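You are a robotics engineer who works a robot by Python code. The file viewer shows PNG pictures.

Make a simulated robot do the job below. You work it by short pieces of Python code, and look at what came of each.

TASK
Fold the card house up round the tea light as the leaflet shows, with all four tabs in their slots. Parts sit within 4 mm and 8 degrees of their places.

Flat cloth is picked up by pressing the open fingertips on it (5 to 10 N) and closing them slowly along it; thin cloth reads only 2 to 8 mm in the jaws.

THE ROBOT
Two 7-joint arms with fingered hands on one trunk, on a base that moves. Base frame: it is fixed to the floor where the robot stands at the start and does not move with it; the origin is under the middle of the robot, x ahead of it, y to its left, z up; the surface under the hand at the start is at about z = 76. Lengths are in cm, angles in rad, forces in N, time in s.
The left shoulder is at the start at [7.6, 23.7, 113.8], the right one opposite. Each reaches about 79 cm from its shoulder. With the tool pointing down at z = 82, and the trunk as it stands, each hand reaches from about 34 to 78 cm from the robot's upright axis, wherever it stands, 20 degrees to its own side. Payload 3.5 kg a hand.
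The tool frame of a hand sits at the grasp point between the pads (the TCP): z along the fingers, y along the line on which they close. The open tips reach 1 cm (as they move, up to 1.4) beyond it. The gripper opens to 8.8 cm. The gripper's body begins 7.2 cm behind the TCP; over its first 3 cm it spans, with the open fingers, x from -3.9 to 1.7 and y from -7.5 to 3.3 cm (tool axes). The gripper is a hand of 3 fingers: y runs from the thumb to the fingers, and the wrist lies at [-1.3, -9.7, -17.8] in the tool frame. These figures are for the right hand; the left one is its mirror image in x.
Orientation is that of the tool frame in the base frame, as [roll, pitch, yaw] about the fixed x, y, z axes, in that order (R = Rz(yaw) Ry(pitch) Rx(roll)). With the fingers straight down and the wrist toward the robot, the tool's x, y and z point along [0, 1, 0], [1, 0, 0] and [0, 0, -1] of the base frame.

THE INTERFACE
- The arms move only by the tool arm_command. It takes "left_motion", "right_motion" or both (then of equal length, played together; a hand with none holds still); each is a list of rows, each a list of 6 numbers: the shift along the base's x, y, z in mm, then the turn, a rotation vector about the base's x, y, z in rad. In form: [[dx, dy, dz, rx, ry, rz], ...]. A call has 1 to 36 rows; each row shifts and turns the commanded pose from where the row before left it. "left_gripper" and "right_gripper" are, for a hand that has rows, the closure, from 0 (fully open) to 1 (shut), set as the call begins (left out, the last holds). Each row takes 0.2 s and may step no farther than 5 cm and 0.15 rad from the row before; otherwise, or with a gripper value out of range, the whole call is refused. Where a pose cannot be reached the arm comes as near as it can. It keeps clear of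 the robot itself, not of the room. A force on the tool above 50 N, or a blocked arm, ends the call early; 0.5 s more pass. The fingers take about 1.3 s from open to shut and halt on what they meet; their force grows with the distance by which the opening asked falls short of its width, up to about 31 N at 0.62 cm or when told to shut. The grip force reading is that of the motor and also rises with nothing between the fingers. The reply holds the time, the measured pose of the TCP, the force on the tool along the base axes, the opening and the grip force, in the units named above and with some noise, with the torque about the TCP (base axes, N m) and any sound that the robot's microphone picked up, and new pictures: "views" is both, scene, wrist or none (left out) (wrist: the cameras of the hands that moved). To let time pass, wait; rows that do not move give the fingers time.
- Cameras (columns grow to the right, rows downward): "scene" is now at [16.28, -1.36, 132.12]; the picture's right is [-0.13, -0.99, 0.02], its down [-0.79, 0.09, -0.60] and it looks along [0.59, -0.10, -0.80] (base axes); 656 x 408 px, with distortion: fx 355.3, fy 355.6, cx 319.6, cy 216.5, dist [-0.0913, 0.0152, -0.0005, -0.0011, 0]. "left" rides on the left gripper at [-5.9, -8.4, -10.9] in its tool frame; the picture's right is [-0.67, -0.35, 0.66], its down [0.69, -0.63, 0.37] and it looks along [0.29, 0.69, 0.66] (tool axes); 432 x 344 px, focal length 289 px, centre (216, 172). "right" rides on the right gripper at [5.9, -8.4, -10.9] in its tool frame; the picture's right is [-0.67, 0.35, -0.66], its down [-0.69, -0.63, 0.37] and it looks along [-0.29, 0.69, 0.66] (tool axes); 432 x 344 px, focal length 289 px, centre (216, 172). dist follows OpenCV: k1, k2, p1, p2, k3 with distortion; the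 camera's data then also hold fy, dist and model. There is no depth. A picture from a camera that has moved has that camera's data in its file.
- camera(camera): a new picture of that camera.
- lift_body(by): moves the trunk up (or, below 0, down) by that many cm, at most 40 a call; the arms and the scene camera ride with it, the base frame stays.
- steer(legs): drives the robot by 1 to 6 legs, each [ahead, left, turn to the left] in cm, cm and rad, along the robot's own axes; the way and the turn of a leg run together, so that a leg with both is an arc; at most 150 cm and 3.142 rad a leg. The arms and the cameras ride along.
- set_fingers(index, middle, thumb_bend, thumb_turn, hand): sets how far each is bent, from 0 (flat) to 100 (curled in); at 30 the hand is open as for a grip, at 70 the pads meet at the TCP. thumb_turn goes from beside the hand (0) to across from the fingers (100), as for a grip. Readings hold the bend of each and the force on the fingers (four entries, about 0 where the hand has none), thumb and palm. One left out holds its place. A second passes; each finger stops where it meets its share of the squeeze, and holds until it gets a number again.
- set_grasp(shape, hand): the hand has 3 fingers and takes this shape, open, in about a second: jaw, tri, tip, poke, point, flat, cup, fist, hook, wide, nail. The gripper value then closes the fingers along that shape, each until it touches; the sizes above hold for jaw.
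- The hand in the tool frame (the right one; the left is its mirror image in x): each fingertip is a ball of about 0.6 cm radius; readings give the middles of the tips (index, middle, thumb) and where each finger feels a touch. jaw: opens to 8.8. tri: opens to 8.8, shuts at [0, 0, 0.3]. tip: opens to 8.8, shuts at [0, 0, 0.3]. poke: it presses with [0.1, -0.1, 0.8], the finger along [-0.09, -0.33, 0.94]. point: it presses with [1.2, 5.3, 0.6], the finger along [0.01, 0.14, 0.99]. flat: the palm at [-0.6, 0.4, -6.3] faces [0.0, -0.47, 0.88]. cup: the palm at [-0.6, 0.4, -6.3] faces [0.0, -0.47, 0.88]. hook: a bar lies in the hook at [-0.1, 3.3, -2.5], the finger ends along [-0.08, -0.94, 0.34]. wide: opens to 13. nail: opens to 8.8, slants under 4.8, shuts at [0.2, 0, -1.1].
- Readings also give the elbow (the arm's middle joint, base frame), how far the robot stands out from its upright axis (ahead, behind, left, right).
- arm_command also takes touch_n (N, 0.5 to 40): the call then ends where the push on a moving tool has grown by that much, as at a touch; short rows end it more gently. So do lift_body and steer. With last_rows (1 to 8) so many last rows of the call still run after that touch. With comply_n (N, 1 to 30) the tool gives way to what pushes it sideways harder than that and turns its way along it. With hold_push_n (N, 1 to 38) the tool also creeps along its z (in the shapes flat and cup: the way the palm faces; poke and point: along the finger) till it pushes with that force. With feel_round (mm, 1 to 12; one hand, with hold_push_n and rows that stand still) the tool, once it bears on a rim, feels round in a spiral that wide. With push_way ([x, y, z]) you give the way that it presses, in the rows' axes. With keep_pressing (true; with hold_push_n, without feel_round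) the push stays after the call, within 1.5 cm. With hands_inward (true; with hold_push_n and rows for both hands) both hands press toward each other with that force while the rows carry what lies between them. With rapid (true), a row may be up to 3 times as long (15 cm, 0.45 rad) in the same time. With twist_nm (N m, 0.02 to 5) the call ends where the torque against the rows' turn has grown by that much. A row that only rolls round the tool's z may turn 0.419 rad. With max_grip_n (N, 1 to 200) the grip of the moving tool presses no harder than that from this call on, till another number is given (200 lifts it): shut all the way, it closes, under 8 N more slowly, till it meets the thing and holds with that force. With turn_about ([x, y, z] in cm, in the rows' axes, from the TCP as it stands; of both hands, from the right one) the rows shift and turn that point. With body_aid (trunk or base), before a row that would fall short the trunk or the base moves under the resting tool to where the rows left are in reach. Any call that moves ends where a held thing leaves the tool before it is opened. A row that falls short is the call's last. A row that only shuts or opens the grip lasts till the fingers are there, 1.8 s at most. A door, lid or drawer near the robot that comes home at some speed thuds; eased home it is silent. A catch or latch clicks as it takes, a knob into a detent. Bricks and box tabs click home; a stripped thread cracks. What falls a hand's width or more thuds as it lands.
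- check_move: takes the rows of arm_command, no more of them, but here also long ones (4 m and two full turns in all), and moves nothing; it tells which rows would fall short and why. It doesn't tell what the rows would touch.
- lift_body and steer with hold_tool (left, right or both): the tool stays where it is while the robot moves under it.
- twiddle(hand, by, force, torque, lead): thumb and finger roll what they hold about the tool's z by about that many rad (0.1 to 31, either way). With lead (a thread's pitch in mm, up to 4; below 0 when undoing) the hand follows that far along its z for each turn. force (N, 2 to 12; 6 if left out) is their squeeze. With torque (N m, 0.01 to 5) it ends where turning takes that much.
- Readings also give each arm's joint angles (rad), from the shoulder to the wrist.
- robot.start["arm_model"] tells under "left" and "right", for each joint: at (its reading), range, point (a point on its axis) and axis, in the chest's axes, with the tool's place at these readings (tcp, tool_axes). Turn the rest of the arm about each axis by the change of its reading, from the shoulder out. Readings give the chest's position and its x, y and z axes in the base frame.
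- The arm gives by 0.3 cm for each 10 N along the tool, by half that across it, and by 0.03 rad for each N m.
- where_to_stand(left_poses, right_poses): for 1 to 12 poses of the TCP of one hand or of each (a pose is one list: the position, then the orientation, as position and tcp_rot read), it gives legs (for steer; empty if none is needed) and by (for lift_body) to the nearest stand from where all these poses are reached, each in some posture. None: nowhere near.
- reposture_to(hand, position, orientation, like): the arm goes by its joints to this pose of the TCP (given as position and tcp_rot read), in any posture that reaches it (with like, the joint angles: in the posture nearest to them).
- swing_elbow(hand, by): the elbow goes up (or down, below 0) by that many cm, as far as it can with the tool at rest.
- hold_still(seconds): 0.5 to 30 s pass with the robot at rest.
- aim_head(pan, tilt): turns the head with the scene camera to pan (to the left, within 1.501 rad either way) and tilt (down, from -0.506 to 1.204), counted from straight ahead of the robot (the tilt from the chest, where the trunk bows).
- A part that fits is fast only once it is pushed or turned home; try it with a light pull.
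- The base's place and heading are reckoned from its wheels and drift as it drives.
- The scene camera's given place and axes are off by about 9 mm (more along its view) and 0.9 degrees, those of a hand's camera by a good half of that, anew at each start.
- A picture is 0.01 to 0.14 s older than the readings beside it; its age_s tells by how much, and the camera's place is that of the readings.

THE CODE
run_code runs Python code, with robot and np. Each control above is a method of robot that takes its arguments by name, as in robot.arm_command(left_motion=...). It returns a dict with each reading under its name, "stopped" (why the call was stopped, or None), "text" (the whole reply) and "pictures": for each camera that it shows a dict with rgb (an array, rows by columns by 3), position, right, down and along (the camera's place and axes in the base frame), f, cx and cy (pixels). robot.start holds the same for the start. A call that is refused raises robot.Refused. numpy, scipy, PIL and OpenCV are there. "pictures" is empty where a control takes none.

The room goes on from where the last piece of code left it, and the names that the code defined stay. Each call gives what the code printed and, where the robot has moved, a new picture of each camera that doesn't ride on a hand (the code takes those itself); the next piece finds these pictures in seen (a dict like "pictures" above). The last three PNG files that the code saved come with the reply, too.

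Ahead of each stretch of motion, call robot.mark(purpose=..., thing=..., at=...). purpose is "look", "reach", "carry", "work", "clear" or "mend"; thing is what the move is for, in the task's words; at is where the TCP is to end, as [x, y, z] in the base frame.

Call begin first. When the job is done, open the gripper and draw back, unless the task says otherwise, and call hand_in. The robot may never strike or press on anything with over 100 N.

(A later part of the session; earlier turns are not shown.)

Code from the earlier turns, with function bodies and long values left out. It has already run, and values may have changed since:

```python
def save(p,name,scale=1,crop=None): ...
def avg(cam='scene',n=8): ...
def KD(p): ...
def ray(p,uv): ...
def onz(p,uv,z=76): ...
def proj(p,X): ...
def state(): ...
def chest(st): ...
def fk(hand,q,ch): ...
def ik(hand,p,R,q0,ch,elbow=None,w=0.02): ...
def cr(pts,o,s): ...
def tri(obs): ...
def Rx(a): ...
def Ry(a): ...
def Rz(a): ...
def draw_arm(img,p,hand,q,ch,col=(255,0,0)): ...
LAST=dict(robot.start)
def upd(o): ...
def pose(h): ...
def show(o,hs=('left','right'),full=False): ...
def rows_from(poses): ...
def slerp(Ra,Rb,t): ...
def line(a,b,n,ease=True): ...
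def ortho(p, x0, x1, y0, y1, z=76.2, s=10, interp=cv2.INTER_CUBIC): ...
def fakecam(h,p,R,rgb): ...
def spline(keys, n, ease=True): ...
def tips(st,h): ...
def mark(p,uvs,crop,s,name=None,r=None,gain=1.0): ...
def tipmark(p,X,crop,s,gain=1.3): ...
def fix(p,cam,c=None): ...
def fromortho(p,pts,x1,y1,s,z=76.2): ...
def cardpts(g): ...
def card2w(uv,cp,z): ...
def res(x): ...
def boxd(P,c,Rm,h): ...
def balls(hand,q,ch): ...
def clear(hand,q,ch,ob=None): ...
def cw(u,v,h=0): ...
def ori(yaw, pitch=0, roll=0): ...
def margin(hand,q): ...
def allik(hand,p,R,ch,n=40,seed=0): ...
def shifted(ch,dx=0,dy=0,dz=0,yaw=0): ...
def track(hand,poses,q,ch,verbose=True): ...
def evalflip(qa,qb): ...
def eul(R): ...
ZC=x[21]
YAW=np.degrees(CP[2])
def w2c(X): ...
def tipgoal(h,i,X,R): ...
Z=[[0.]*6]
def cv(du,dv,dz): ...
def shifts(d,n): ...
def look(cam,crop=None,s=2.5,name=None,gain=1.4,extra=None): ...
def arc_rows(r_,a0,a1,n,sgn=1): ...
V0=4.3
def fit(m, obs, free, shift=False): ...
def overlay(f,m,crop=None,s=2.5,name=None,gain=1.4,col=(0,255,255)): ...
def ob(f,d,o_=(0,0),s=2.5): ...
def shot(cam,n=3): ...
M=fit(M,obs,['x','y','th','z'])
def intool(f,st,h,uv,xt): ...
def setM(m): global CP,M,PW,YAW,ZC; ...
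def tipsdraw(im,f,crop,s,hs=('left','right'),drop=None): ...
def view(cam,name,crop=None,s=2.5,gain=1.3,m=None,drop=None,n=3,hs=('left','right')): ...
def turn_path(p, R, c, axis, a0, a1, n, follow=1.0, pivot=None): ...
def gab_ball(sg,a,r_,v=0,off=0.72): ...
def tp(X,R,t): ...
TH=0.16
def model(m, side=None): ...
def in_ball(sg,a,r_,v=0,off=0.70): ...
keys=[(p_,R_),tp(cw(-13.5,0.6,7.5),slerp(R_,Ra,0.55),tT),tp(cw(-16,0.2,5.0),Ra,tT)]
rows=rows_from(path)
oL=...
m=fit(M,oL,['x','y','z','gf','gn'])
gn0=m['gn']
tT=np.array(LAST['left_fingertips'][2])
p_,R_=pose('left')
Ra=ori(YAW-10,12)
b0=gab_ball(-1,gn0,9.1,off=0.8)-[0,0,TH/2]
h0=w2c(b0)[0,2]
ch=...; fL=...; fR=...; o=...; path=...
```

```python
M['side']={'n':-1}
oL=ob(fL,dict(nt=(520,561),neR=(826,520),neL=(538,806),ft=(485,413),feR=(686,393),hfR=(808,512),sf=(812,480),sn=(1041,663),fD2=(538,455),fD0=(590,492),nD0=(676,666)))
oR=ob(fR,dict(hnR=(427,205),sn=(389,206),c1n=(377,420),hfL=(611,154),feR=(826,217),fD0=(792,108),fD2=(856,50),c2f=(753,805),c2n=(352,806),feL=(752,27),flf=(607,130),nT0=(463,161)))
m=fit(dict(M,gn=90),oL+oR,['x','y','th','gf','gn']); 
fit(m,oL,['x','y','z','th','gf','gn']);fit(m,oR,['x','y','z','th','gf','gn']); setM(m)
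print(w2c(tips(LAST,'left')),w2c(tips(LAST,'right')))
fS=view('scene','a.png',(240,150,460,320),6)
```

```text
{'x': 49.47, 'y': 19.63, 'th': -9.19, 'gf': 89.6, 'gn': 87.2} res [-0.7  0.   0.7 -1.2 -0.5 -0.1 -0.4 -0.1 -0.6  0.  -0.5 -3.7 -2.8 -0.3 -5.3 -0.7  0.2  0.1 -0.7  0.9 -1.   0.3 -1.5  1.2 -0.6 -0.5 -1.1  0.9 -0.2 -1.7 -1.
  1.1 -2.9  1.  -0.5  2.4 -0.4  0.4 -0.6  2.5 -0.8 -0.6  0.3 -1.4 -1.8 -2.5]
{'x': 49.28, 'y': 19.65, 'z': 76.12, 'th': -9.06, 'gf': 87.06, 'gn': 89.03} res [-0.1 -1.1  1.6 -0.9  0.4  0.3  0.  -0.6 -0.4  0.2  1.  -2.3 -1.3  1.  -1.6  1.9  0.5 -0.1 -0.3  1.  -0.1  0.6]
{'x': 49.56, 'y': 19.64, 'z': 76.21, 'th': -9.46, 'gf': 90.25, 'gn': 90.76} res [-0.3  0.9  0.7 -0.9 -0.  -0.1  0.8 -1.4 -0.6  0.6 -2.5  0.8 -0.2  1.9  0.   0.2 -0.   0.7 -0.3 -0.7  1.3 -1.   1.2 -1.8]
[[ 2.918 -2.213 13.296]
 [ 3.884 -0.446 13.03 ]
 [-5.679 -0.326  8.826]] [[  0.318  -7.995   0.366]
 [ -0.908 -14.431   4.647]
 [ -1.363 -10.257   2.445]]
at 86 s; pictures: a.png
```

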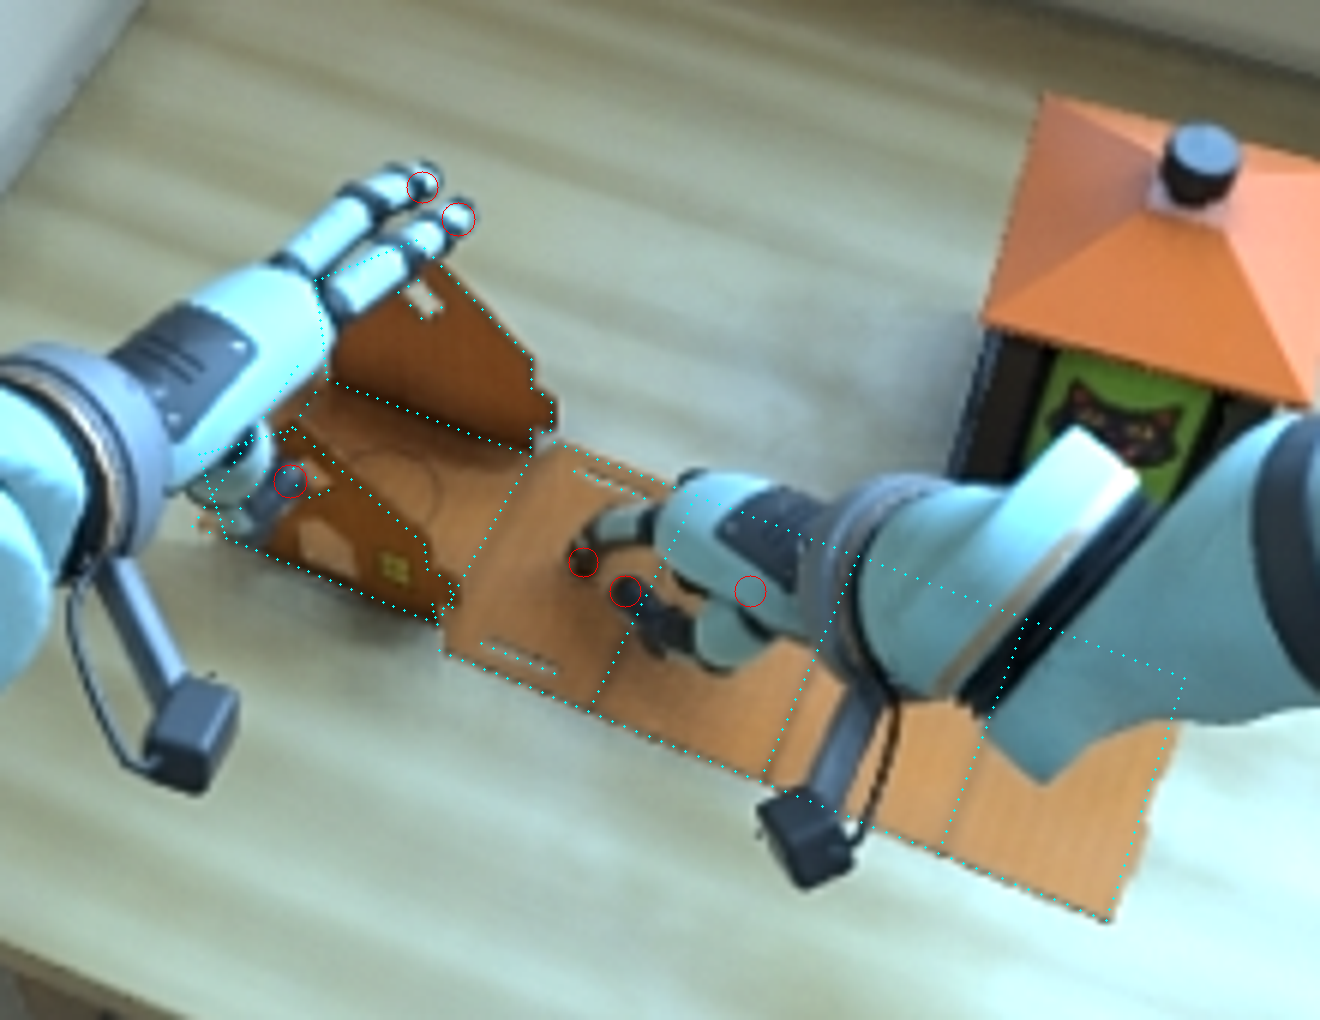

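```python
print('ext index MCP',intool(fL,LAST,'left',cr([(318,297)],(0,0),2.5),-1.0),'PIP',intool(fL,LAST,'left',cr([(385,268)],(0,0),2.5),-1.0),'DIP',intool(fL,LAST,'left',cr([(423,275)],(0,0),2.5),-1.0),LAST['left_fingertips'])
M['gn']=88; M['gf']=90
Rg=ori(YAW,0); pg=cw(-4.15,0.0,8.95)
robot.mark(purpose='reach',thing='near gable, to hold the card house',at=list(pg))
o=upd(robot.set_grasp(shape='jaw',hand='left')); print(w2c(tips(LAST,'left')))
path=line(pose('left'),(pg,Rg),6)
o=upd(robot.arm_command(left_motion=rows_from(path),left_gripper=0.7,max_grip_n=10)); show(o,('left',)); print(w2c(tips(LAST,'left')),o['left_fingertips'])
fL=view('left','a.png'); fR=view('right','b.png')
```

```text
ext index MCP [[-1.     2.427 -6.38 ]] PIP [[-1.     5.853 -4.168]] DIP [[-1.     7.095 -2.71 ]] [[-0.93, 7.65, -1.64], [0.95, 8.2, -1.1], [-0.23, -2.18, -1.06]]
[[ 1.262 -1.645 10.57 ]
 [ 1.613 -0.229 10.545]
 [-7.515  0.171  6.637]]
t 88.7 stopped None
left pos [45.37, 20.29, 85.16] rot [3.139, -0.005, 1.409] F [0.3, 0.3, 0.9] open 2.63 grip 0.1 ff [0.0, 0.0, 0.0, 0.0, 0.0, 0.0] elbow [10.43, 29.89, 92.49] q [0.194, 0.218, -0.131, 1.979, 0.689, -1.682, 0.62]
  | left joints allow a turn about the tool's z of: [4.887, -0.873]
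[[-2.307 -0.454  8.683]
 [-2.275  0.866  8.699]
 [-6.246  0.072  8.645]] [[-0.45, 1.85, 0.3], [0.87, 1.88, 0.29], [0.07, -2.09, 0.33]]
at 89 s; pictures: scene, a.png, b.png
```

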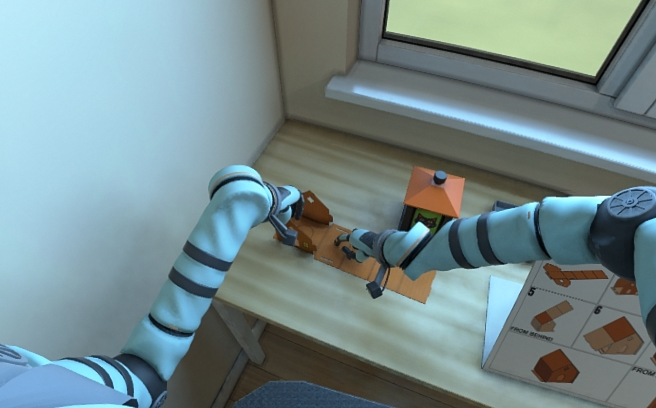

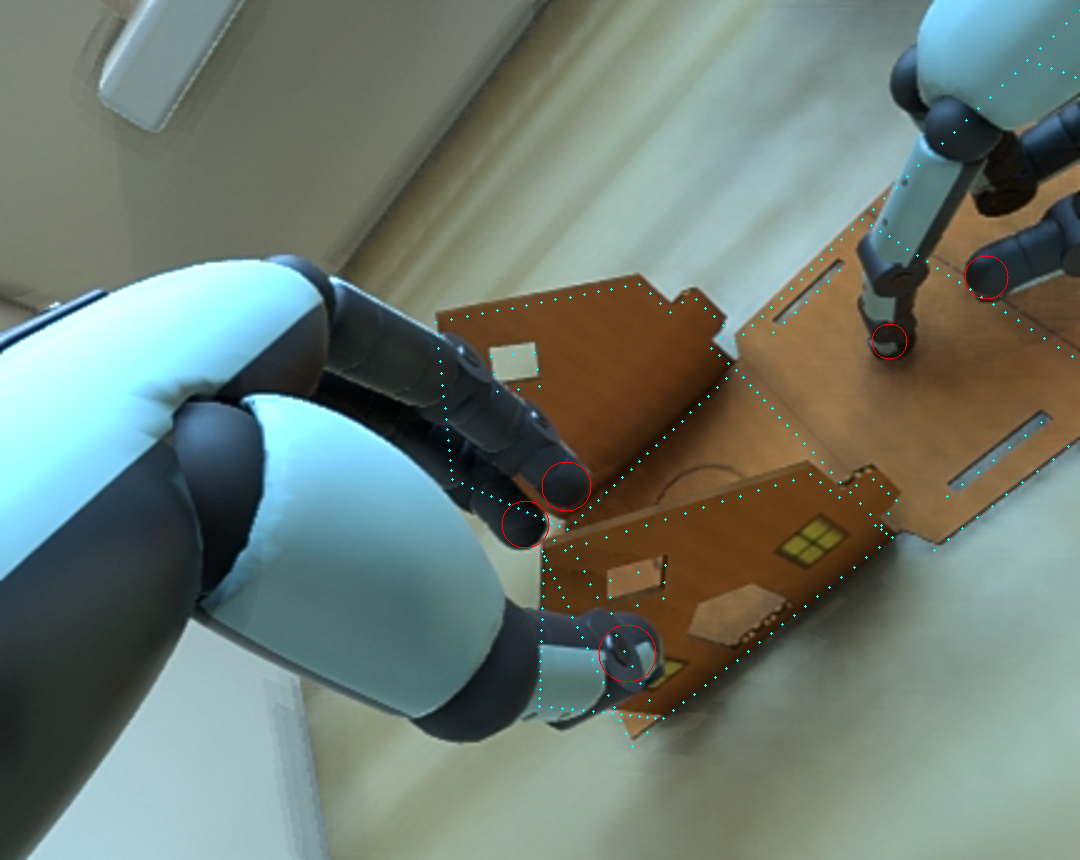

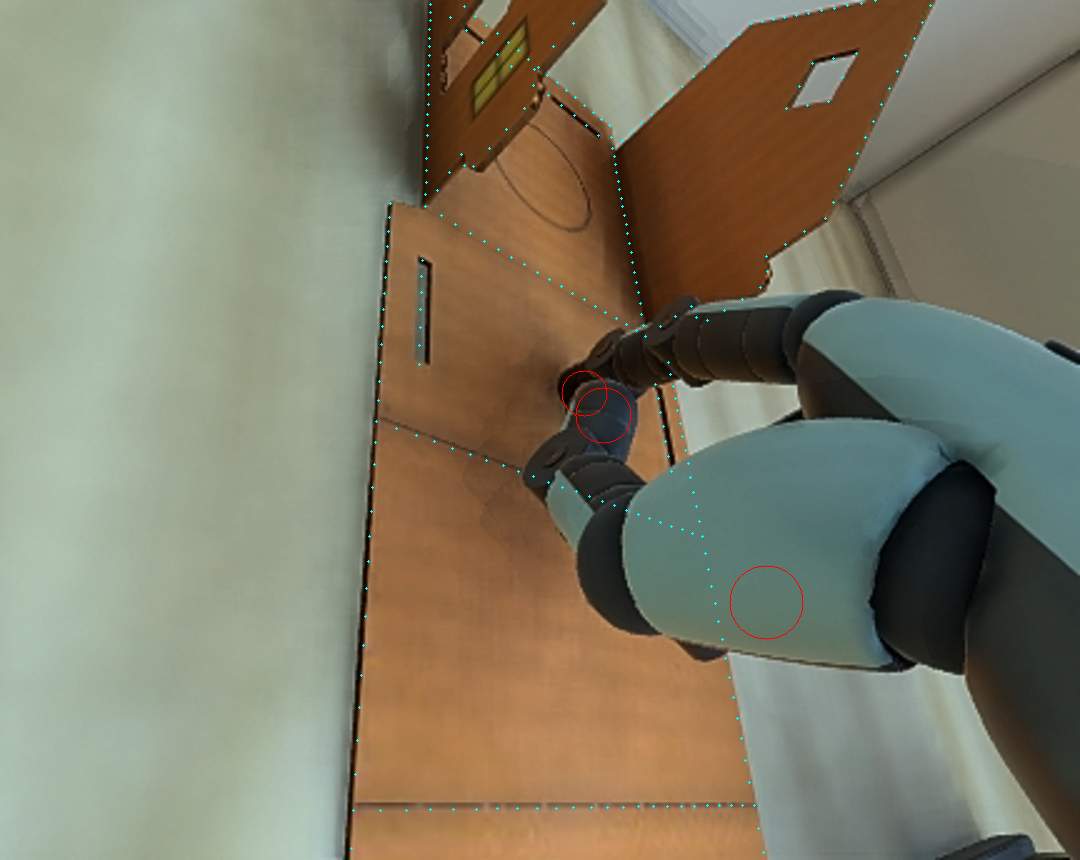

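```python
o=upd(robot.arm_command(left_motion=shifts(cv(0.12,-0.12,0),2),left_gripper=1.0,max_grip_n=10)); show(o,('left',)); print(w2c(tips(LAST,'left')),o['left_fingertips'])
tF=np.array([0.93,8.0,-1.9])
Rr=ori(YAW+38,14); pre=tp(cw(-8.5,-12.0,5.5),Rr,tF)
p_,R_=pose('right')
path=spline([(p_,R_),(p_+[-0.5,-0.7,2.5],R_),pre],8)
ch=chest(LAST); q=track('right',path[2::2]+[tp(cw(-6.5,-10.8,0.8),Rr,tF),tp(cw(-3,-8.6,0.8),Rr,tF),tp(cw(-2.5,-5.0,4.8),ori(YAW+55,14),tF)],np.array(LAST['right_joint angles']),ch)
robot.mark(purpose='reach',thing='side wall of the card house',at=list(pre[0]))
o=upd(robot.arm_command(right_motion=rows_from(path))); show(o)
o=upd(robot.set_grasp(shape='flat',hand='right')); print(o['right_fingertips'],o['right_bend']); print(w2c(tips(LAST,'right')))
fL=view('left','a.png'); fR=view('right','b.png')
```

```text
t 90.4 stopped None
left pos [45.57, 20.28, 85.03] rot [3.137, -0.003, 1.414] F [0.1, -0.9, -0.8] open 0.0 grip 10.4 ff [4.9, 4.1, 0.0, 0.0, 8.7, 0.0] elbow [10.0, 29.59, 92.23] q [0.195, 0.213, -0.133, 1.972, 0.681, -1.681, 0.625]
  | left joints allow a turn about the tool's z of: [4.887, -0.873]
[[-3.525 -0.528  8.59 ]
 [-3.46   1.102  8.556]
 [-4.437  0.059  8.598]] [[-0.55, 0.43, 0.26], [1.08, 0.5, 0.3], [0.04, -0.48, 0.25]]
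[45.3  6.  78.7] [ 1.48  0.33 -2.06  1.45  0.34 -0.45  1.81] 0.0 m 0.51 [ 34.7 -22.9 116.6] {'leaflet': (6.1, 'fore'), 'lantern': (5.9, 'hand'), 'table': (6.7, 'hand')}
[42.3  5.3 78.6] [ 1.41  0.39 -2.    1.6   0.32 -0.69  1.91] 0.0 m 0.57 [ 34.3 -25.1 115.1] {'leaflet': (6.6, 'fore'), 'table': (6.6, 'hand')}
[37.5  4.9 78.3] [ 1.25  0.4  -1.91  1.78  0.31 -1.12  2.09] 0.0 m 0.65 [ 32.6 -27.  110.7] {'table': (6.0, 'hand')}
[33.2  4.8 77.9] [ 1.05  0.37 -1.85  1.87  0.29 -1.5   2.24] 0.0 m 0.64 [ 29.6 -27.6 105.3] {'table': (5.3, 'hand')}
[35.4  5.7 73.2] [ 1.03  0.29 -1.9   1.64  0.19 -1.32  2.25] 0.0 m 0.67 [ 29.  -25.4 104.1] {'table': (0.6, 'hand')}
[39.2  7.3 73.2] [ 1.09  0.24 -1.89  1.5   0.21 -1.18  2.21] 0.0 m 0.64 [ 29.9 -23.5 105.3] {'leaflet': (7.9, 'fore'), 'table': (0.6, 'hand')}
[41.8  9.2 77.2] [ 1.31  0.29 -1.96  1.51  0.13 -0.8   2.08] 0.0 m 0.6 [ 33.1 -23.1 111.2] {'leaflet': (7.2, 'fore'), 'table': (4.6, 'hand')}
t 92.7 stopped None
left pos [45.6, 20.3, 85.08] rot [3.139, -0.003, 1.415] F [0.7, 0.3, -0.3] open 0.0 grip 10.6 ff [5.8, 3.5, 0.1, 0.0, 9.8, 0.0] elbow [10.12, 29.6, 92.57] q [0.197, 0.213, -0.131, 1.972, 0.682, -1.682, 0.627]
right pos [33.26, 4.73, 77.81] rot [2.906, 0.003, 2.07] F [0.6, -0.3, 0.2] open 0.0 grip 0.2 ff [0.0, 0.0, 0.0, 0.0, 0.0, 0.1] elbow [29.75, -27.82, 105.45] q [1.059, 0.368, -1.855, 1.871, 0.304, -1.504, 2.243]
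  | right joints allow a turn about the tool's z of: [1.396, -3.142]
[[1.11, 7.67, -1.78], [-0.86, 8.49, -1.18], [3.51, 4.76, -3.87]] [4.0, 4.0, 34.0, 15.0]
[[ -8.709 -12.045   5.114]
 [ -6.761 -13.029   4.726]
 [-12.802 -12.177   6.466]]
at 94 s; pictures: scene, a.png, b.png
```

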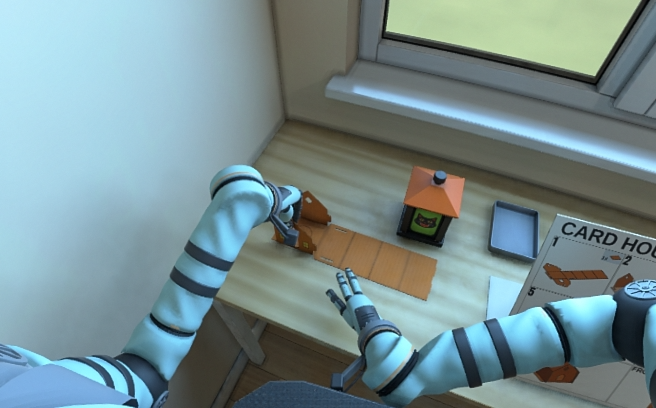

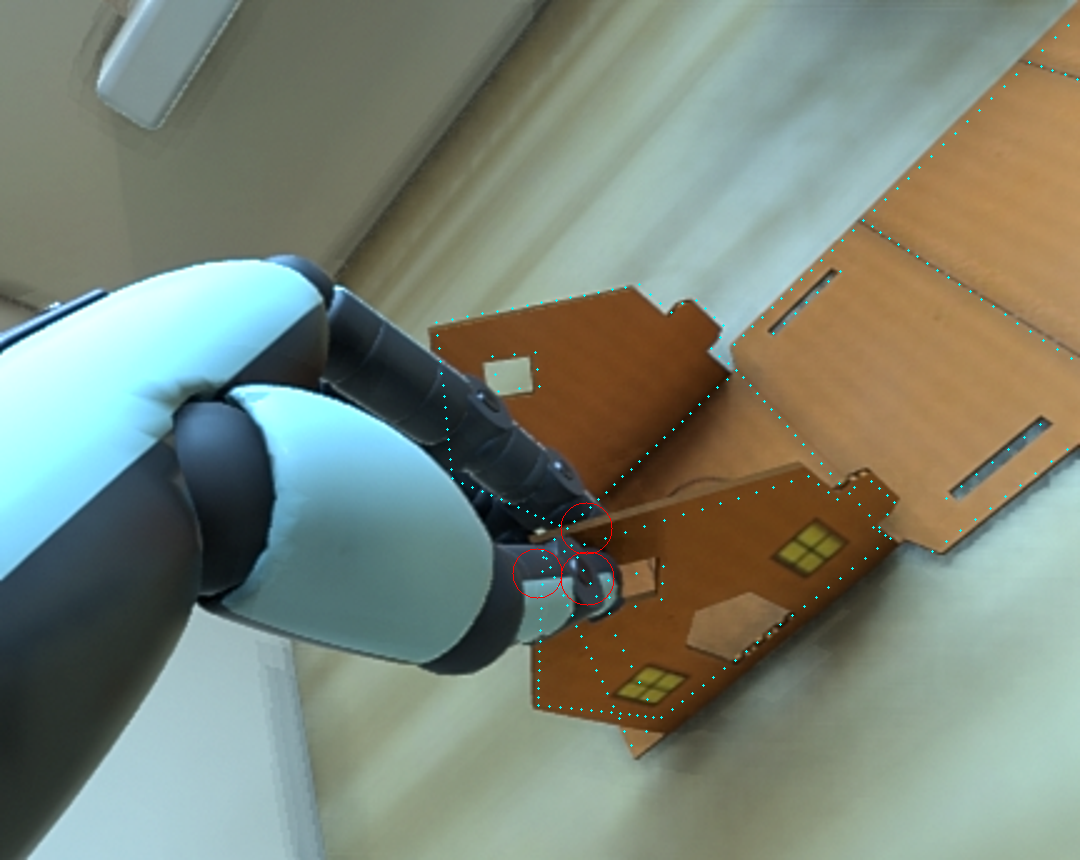

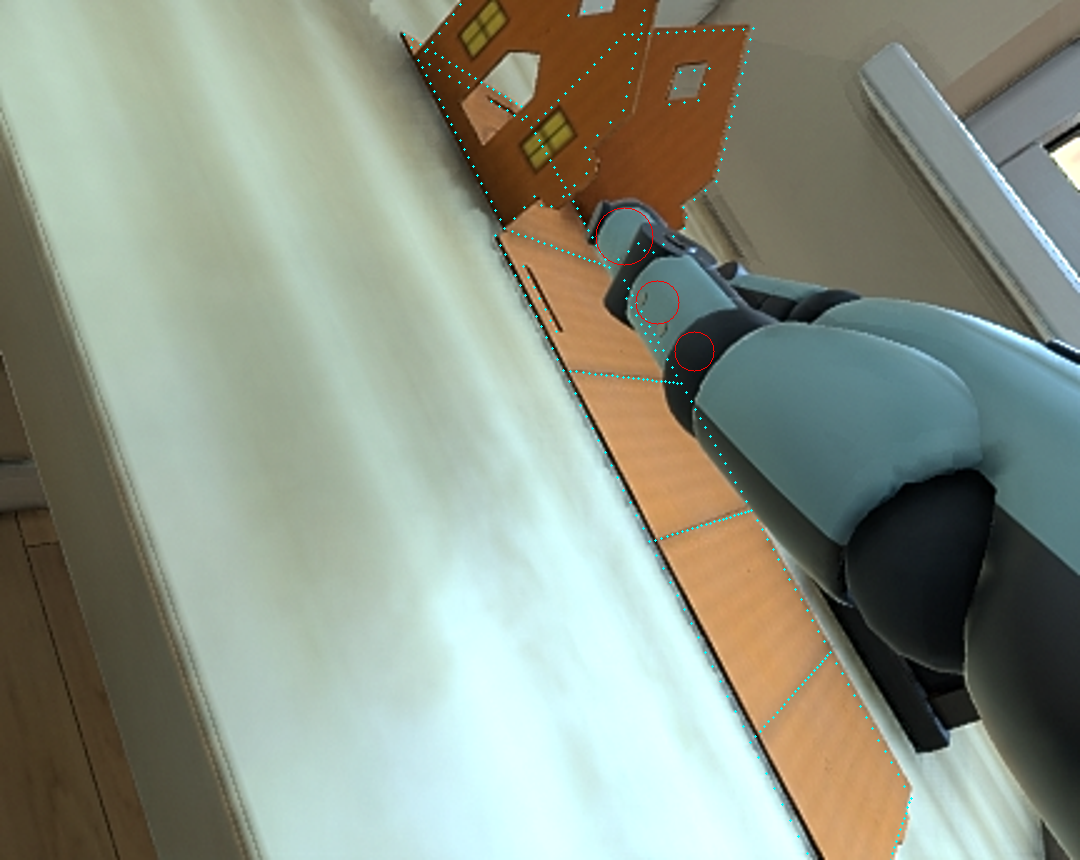

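```python
L_down=pose('left'); M_flat=dict(M)
tF=np.array(LAST['right_fingertips'][0])
pathL=turn_path(L_down[0],L_down[1],cw(4.6,0,-0.16),cv(0,1,0),0,26,8)
pathR=spline([pose('right'),tp(cw(-8.0,-11.8,2.6),Rr,tF),tp(cw(-6.8,-11.2,1.35),Rr,tF)],8)
ch=chest(LAST); track('left',pathL[4::4],np.array(LAST['left_joint angles']),ch)
robot.mark(purpose='work',thing='side wall of the card house',at=list(pathL[-1][0]))
o=upd(robot.arm_command(left_motion=rows_from(pathL),right_motion=rows_from(pathR))); show(o)
print(w2c(tips(LAST,'right')))
Rt=Ry(26); c0=np.array([4.6,0,-0.16]); org=cw(0,0,0)+Rz(YAW)@(c0-Rt@c0)
mt=dict(M,x=org[0],y=org[1],z=org[2],ry=26,gn=90)
fL=view('left','a.png',m=mt); fR=view('right','b.png',m=mt)
```

```text
[47.8 19.9 86.8] [ 0.42  0.13 -0.04  1.79  0.86 -2.08  0.75] 0.0 m 0.53 [16.8 26.9 94.3] {}
[50.4 19.5 87.9] [ 0.66  0.07  0.06  1.49  0.96 -2.36  0.85] 0.0 m 0.47 [22.8 24.1 97.8] {}
t 95.7 stopped None
left pos [50.41, 19.39, 87.98] rot [-2.684, -0.006, 1.415] F [-0.5, -0.1, -0.5] open 0.0 grip 10.5 ff [5.8, 3.5, 0.0, 0.0, 9.3, 0.1] elbow [23.42, 26.81, 98.32] q [0.658, 0.192, -0.072, 1.491, 1.108, -2.33, 0.963]
right pos [35.2, 5.12, 73.94] rot [2.902, 0.006, 2.07] F [0.9, 0.3, 0.2] open 0.01 grip 0.2 ff [0.0, 0.0, 0.0, 0.1, 0.0, 0.0] elbow [29.28, -26.04, 104.55] q [1.049, 0.305, -1.906, 1.679, 0.215, -1.354, 2.262]
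  | left joints allow a turn about the tool's z of: [1.571, -1.92]
  | right joints allow a turn about the tool's z of: [1.396, -3.665]
[[ -6.59  -11.288   1.619]
 [ -4.735 -12.28    1.49 ]
 [-11.067 -11.739   2.722]]
at 96 s; pictures: scene, a.png, b.png
```

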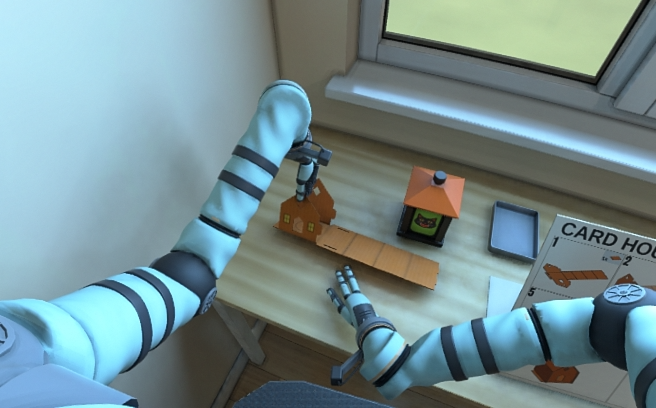

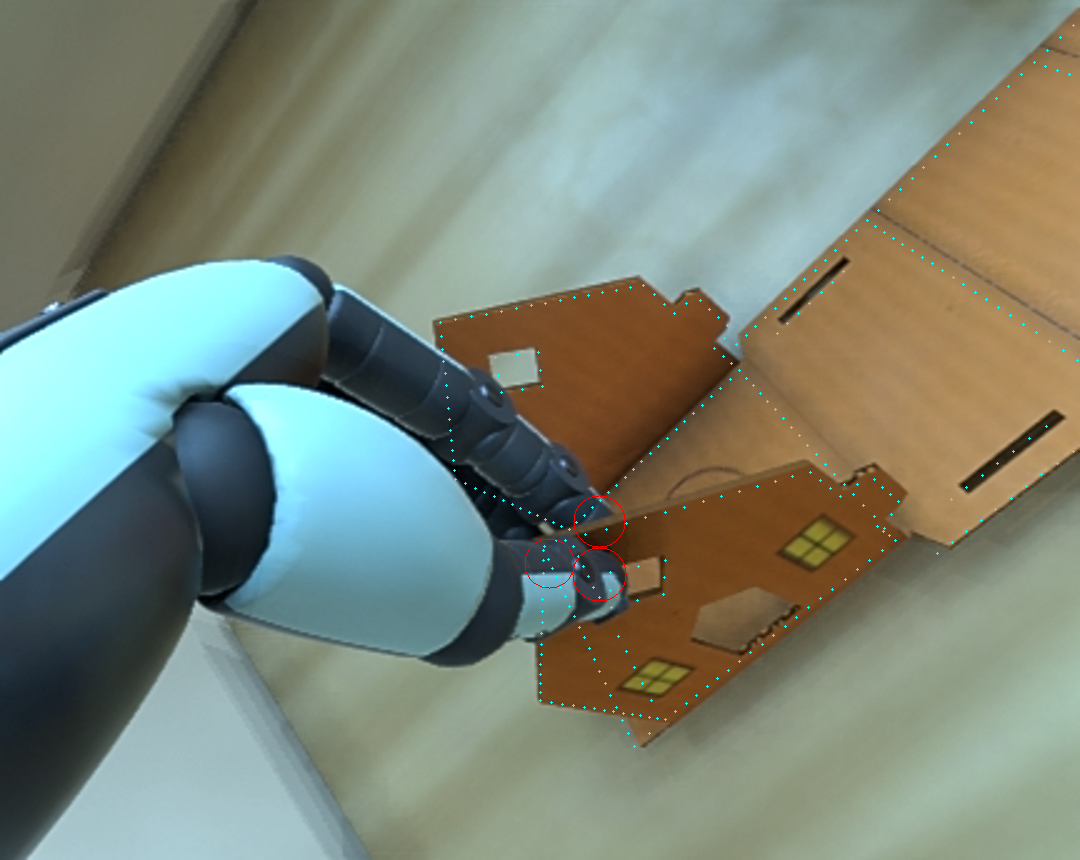

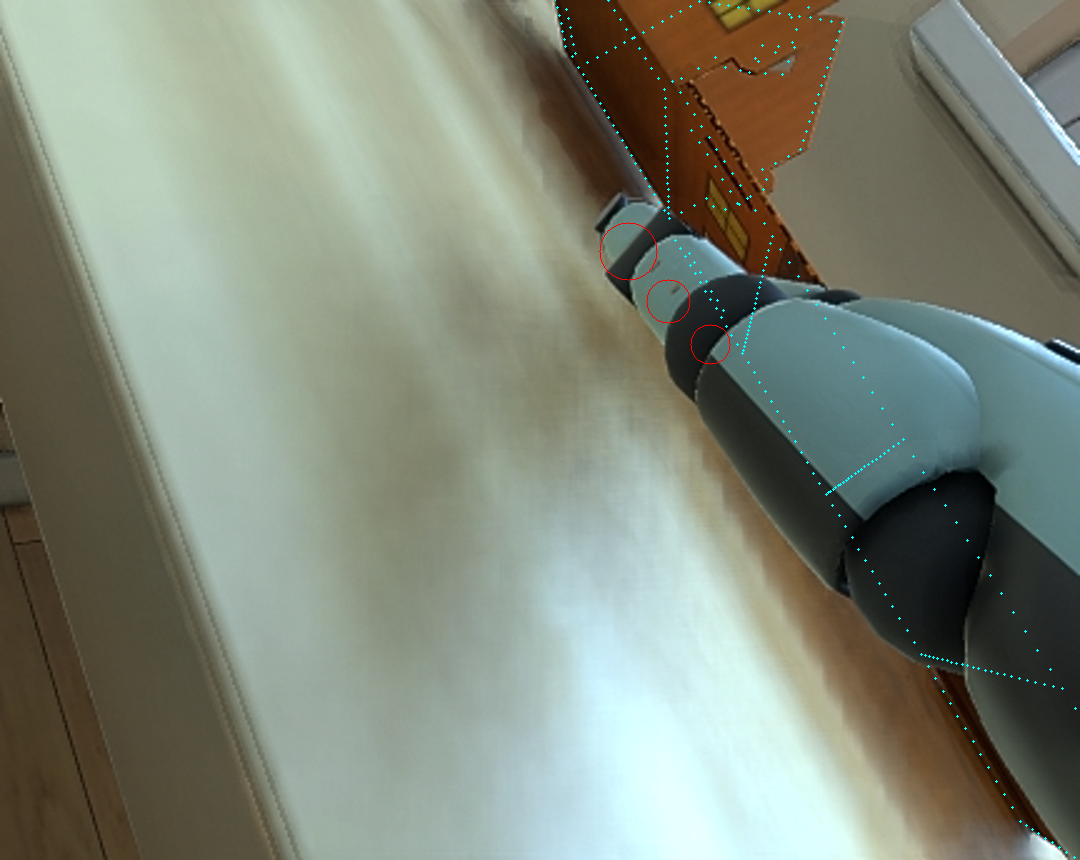

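```python
print(LAST['right_fingertips'],LAST['right_bend'])
tF=np.array(LAST['right_fingertips'][0])
def wall_ball(a,r_,u,off=0.62):
    a=np.radians(a); return cw(u,-V0-r_*np.cos(a)-off*np.sin(a),r_*np.sin(a)-off*np.cos(a)-TH/2)
pR0=pose('right'); ins=tp(cw(-3.1,-8.7,1.05),Rr,tF)
Rr2=ori(YAW+45,14); up=tp(wall_ball(42,4.8,-2.8),Rr2,tF)
pathR=line(pR0,ins,4)+line(ins,up,8)[1:]
Lt=pose('left')
back=turn_path(L_down[0],L_down[1],cw(4.6,0,-0.16),cv(0,1,0),0,26,8)[::-1]
pathL=[back[0]]*4+back
robot.mark(purpose='work',thing='side wall of the card house',at=list(up[0]))
o=upd(robot.arm_command(left_motion=rows_from(pathL),right_motion=rows_from(pathR))); show(o)
print(w2c(tips(LAST,'right')),w2c(tips(LAST,'left')))
m=dict(M,gn=90,a0=45)
fL=view('left','a.png',m=m); fR=view('right','b.png',m=m)
```

```text
[[1.0, 8.06, -2.01], [-0.92, 8.86, -1.67], [3.38, 4.62, -4.0]] [0.0, 0.0, 70.0, 0.0]
t 99.2 stopped None
left pos [45.6, 20.2, 85.06] rot [3.14, -0.006, 1.411] F [-0.3, -0.1, 2.7] open 0.0 grip 10.3 ff [6.9, 4.0, 0.0, 0.0, 10.8, 0.0] elbow [10.93, 32.73, 93.26] q [0.215, 0.316, -0.204, 1.979, 0.723, -1.662, 0.721]
right pos [40.02, 6.93, 74.95] rot [2.893, -0.006, 2.196] F [0.4, -0.7, -0.6] open 8.06 grip 0.1 ff [1.1, 0.0, 0.0, 0.0, 0.0, 0.0] elbow [31.74, -24.45, 107.66] q [1.189, 0.297, -1.936, 1.559, 0.162, -1.051, 2.183]
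  | left joints allow a turn about the tool's z of: [4.887, -1.047]
  | right joints allow a turn about the tool's z of: [1.571, -3.142]
[[-2.797 -8.17   2.816]
 [-0.784 -8.786  2.695]
 [-7.204 -9.206  3.804]] [[-3.385 -0.652  8.577]
 [-3.555  0.828  8.556]
 [-4.405 -0.194  8.698]]
at 99 s; pictures: scene, a.png, b.png
```

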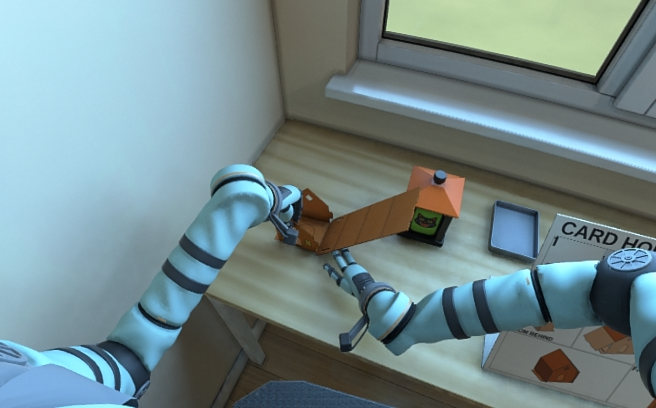

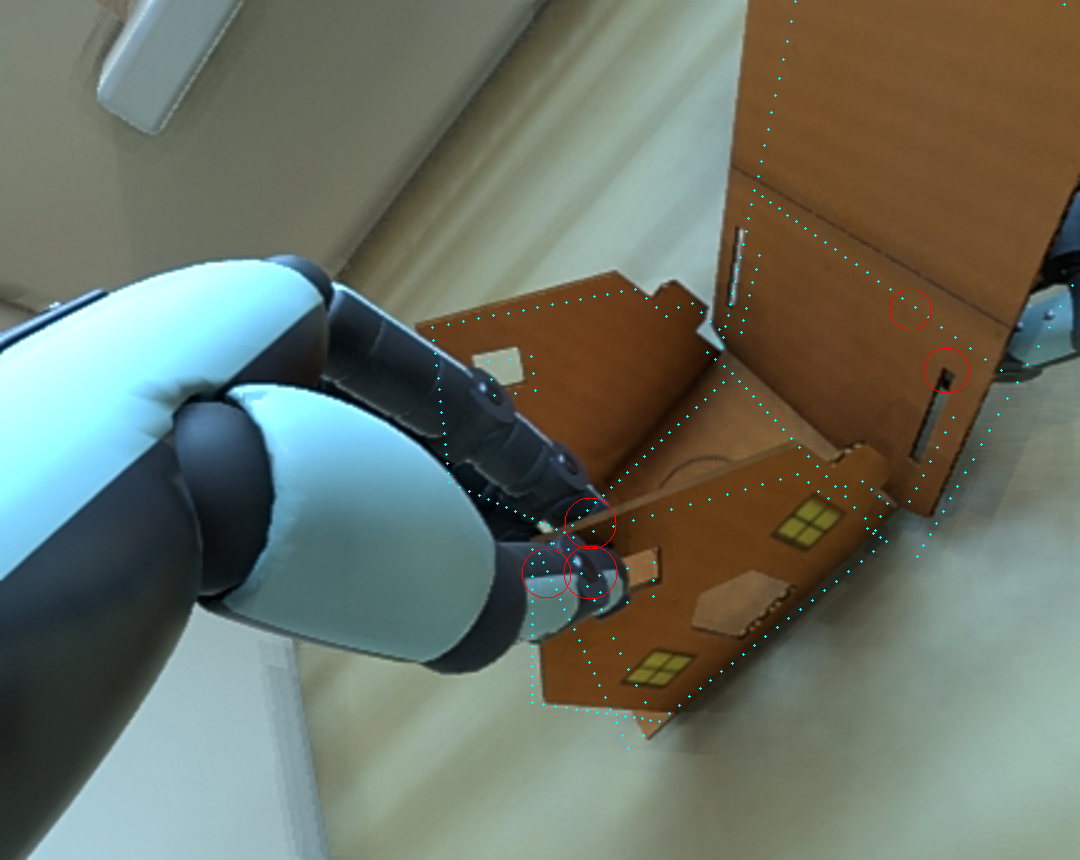

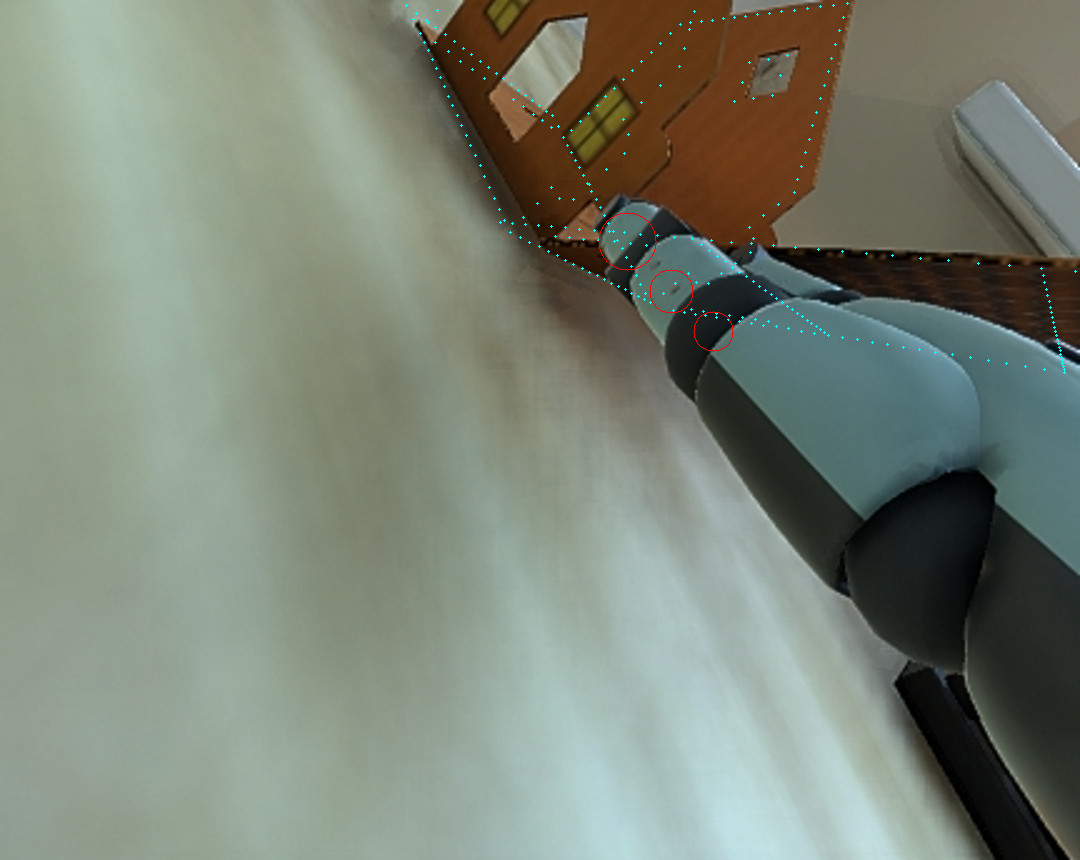

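```python
oL=ob(fL,dict(neR=(797,447),neL=(544,702),ft=(416,328),feR=(615,272),hfR=(722,351),sf=(713,323),sn=(930,511),c1f=(731,166),c1n=(1007,329),fln=(648,738),Sn0=(920,461),Sn1=(947,371),Sf0=(733,305),Sf1=(740,229)))
m=fit(dict(M,gn=90,a0=45),oL,['x','y','z','th','rx','ry','gn','a0'])
robot.mark(purpose='work',thing='card house, hold it down',at=list(pose('left')[0]-[0,0,0.4]))
o=upd(robot.arm_command(left_motion=Z*6,hold_push_n=5,push_way=[0,0,-1],keep_pressing=True)); show(o)
print(w2c(tips(LAST,'right')),w2c(tips(LAST,'left')))
m=dict(M,gn=90,a0=45)
fL=view('left','a.png',m=m); fR=view('right','b.png',m=m)
```

```text
{'x': 49.46, 'y': 18.98, 'z': 76.58, 'th': -6.23, 'rx': -3.94, 'ry': -0.27, 'gn': 88.61, 'a0': 45.47} res [-0.1 -0.7  1.3  0.1 -0.4 -0.4  1.  -0.2  1.7 -0.2 -0.1  0.8 -1.3  2.6 -0.6 -1.5  0.5 -0.6  1.3  0.  -2.5  0.3  0.5 -0.1 -0.9  1.1  0.1 -0.8]
t 100.8 stopped None
left pos [45.48, 20.15, 84.93] rot [3.139, -0.004, 1.411] F [-0.4, -0.3, 3.1] open 0.0 grip 9.7 ff [6.8, 4.2, 0.0, 0.0, 10.7, 0.1] elbow [10.84, 32.72, 93.21] q [0.211, 0.318, -0.208, 1.974, 0.717, -1.651, 0.717]
right pos [40.03, 6.93, 74.94] rot [2.893, -0.004, 2.196] F [-0.6, 0.0, -1.7] open 8.06 grip 0.1 ff [0.9, 0.0, 0.0, 0.1, 0.0, 0.1] elbow [31.74, -24.45, 107.66] q [1.187, 0.297, -1.936, 1.559, 0.162, -1.051, 2.183]
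  | left joints allow a turn about the tool's z of: [4.887, -0.873]
[[-2.793 -8.163  2.804]
 [-0.78  -8.779  2.687]
 [-7.201 -9.197  3.787]] [[-3.495 -0.722  8.449]
 [-3.666  0.758  8.424]
 [-4.515 -0.263  8.568]]
at 101 s; pictures: scene, a.png, b.png
```

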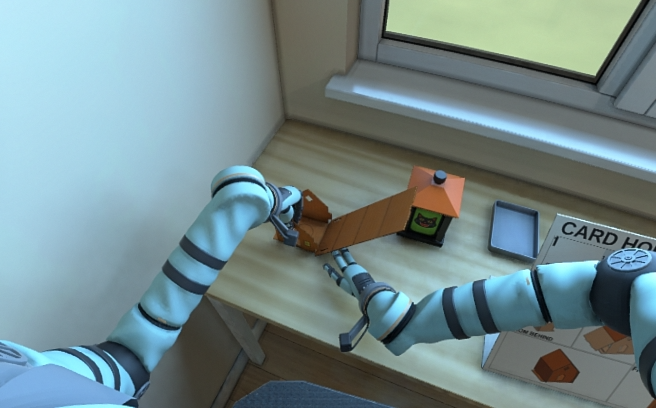

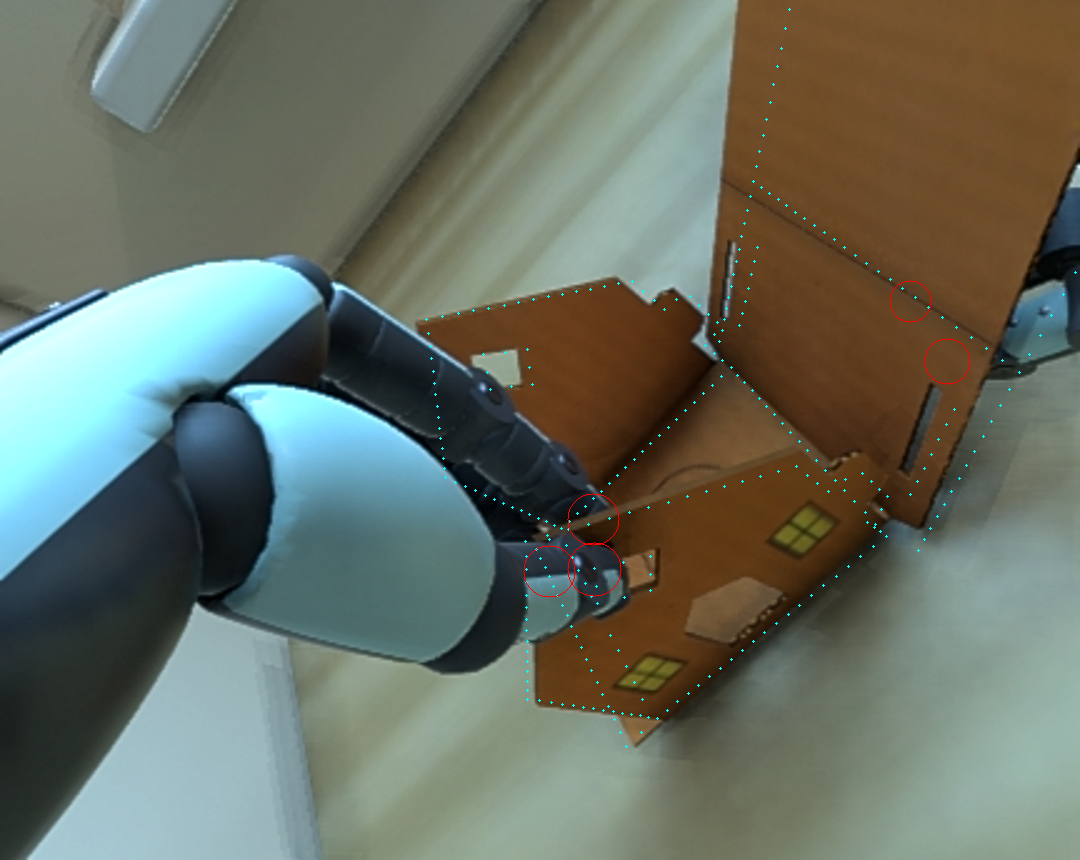

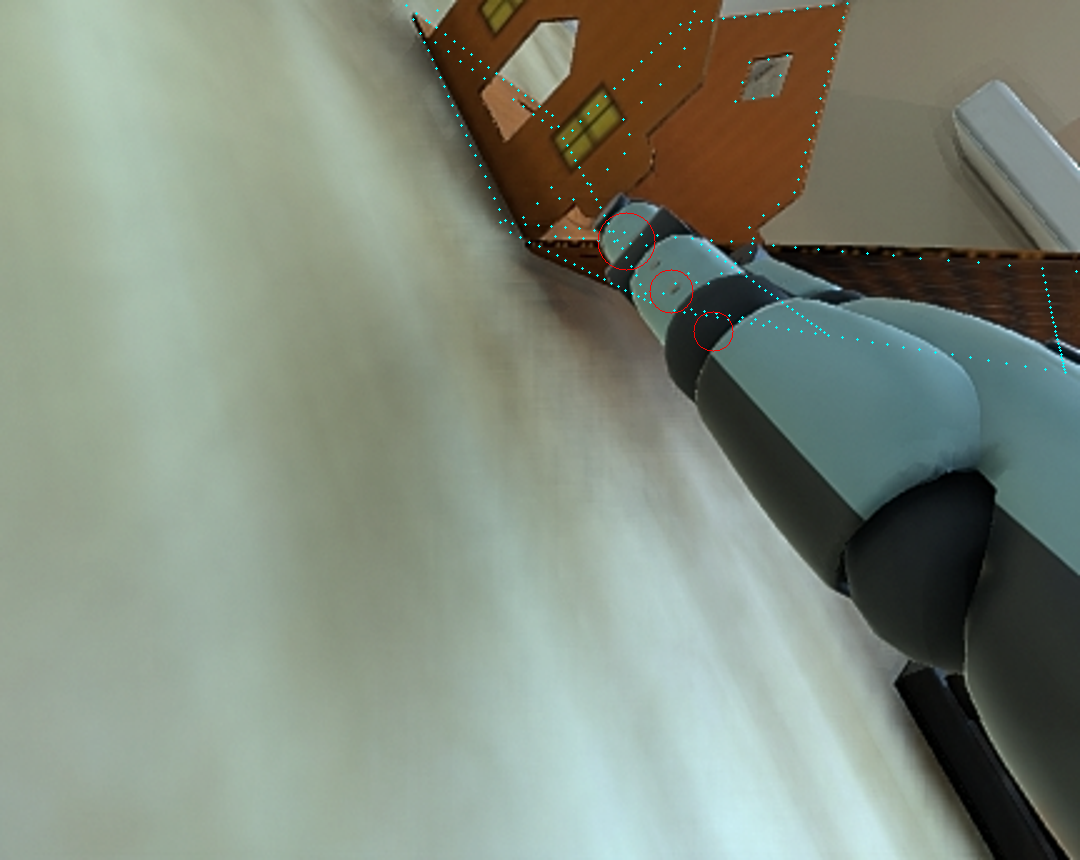

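```python
fL=shot('left',8)
mark(fL,[],(230,60,410,230),7,'a.png',gain=2.0)
mark(fL,[],(150,100,330,310),6,'b.png',gain=2.0);
```

```text
at 101 s; pictures: a.png, b.png
```

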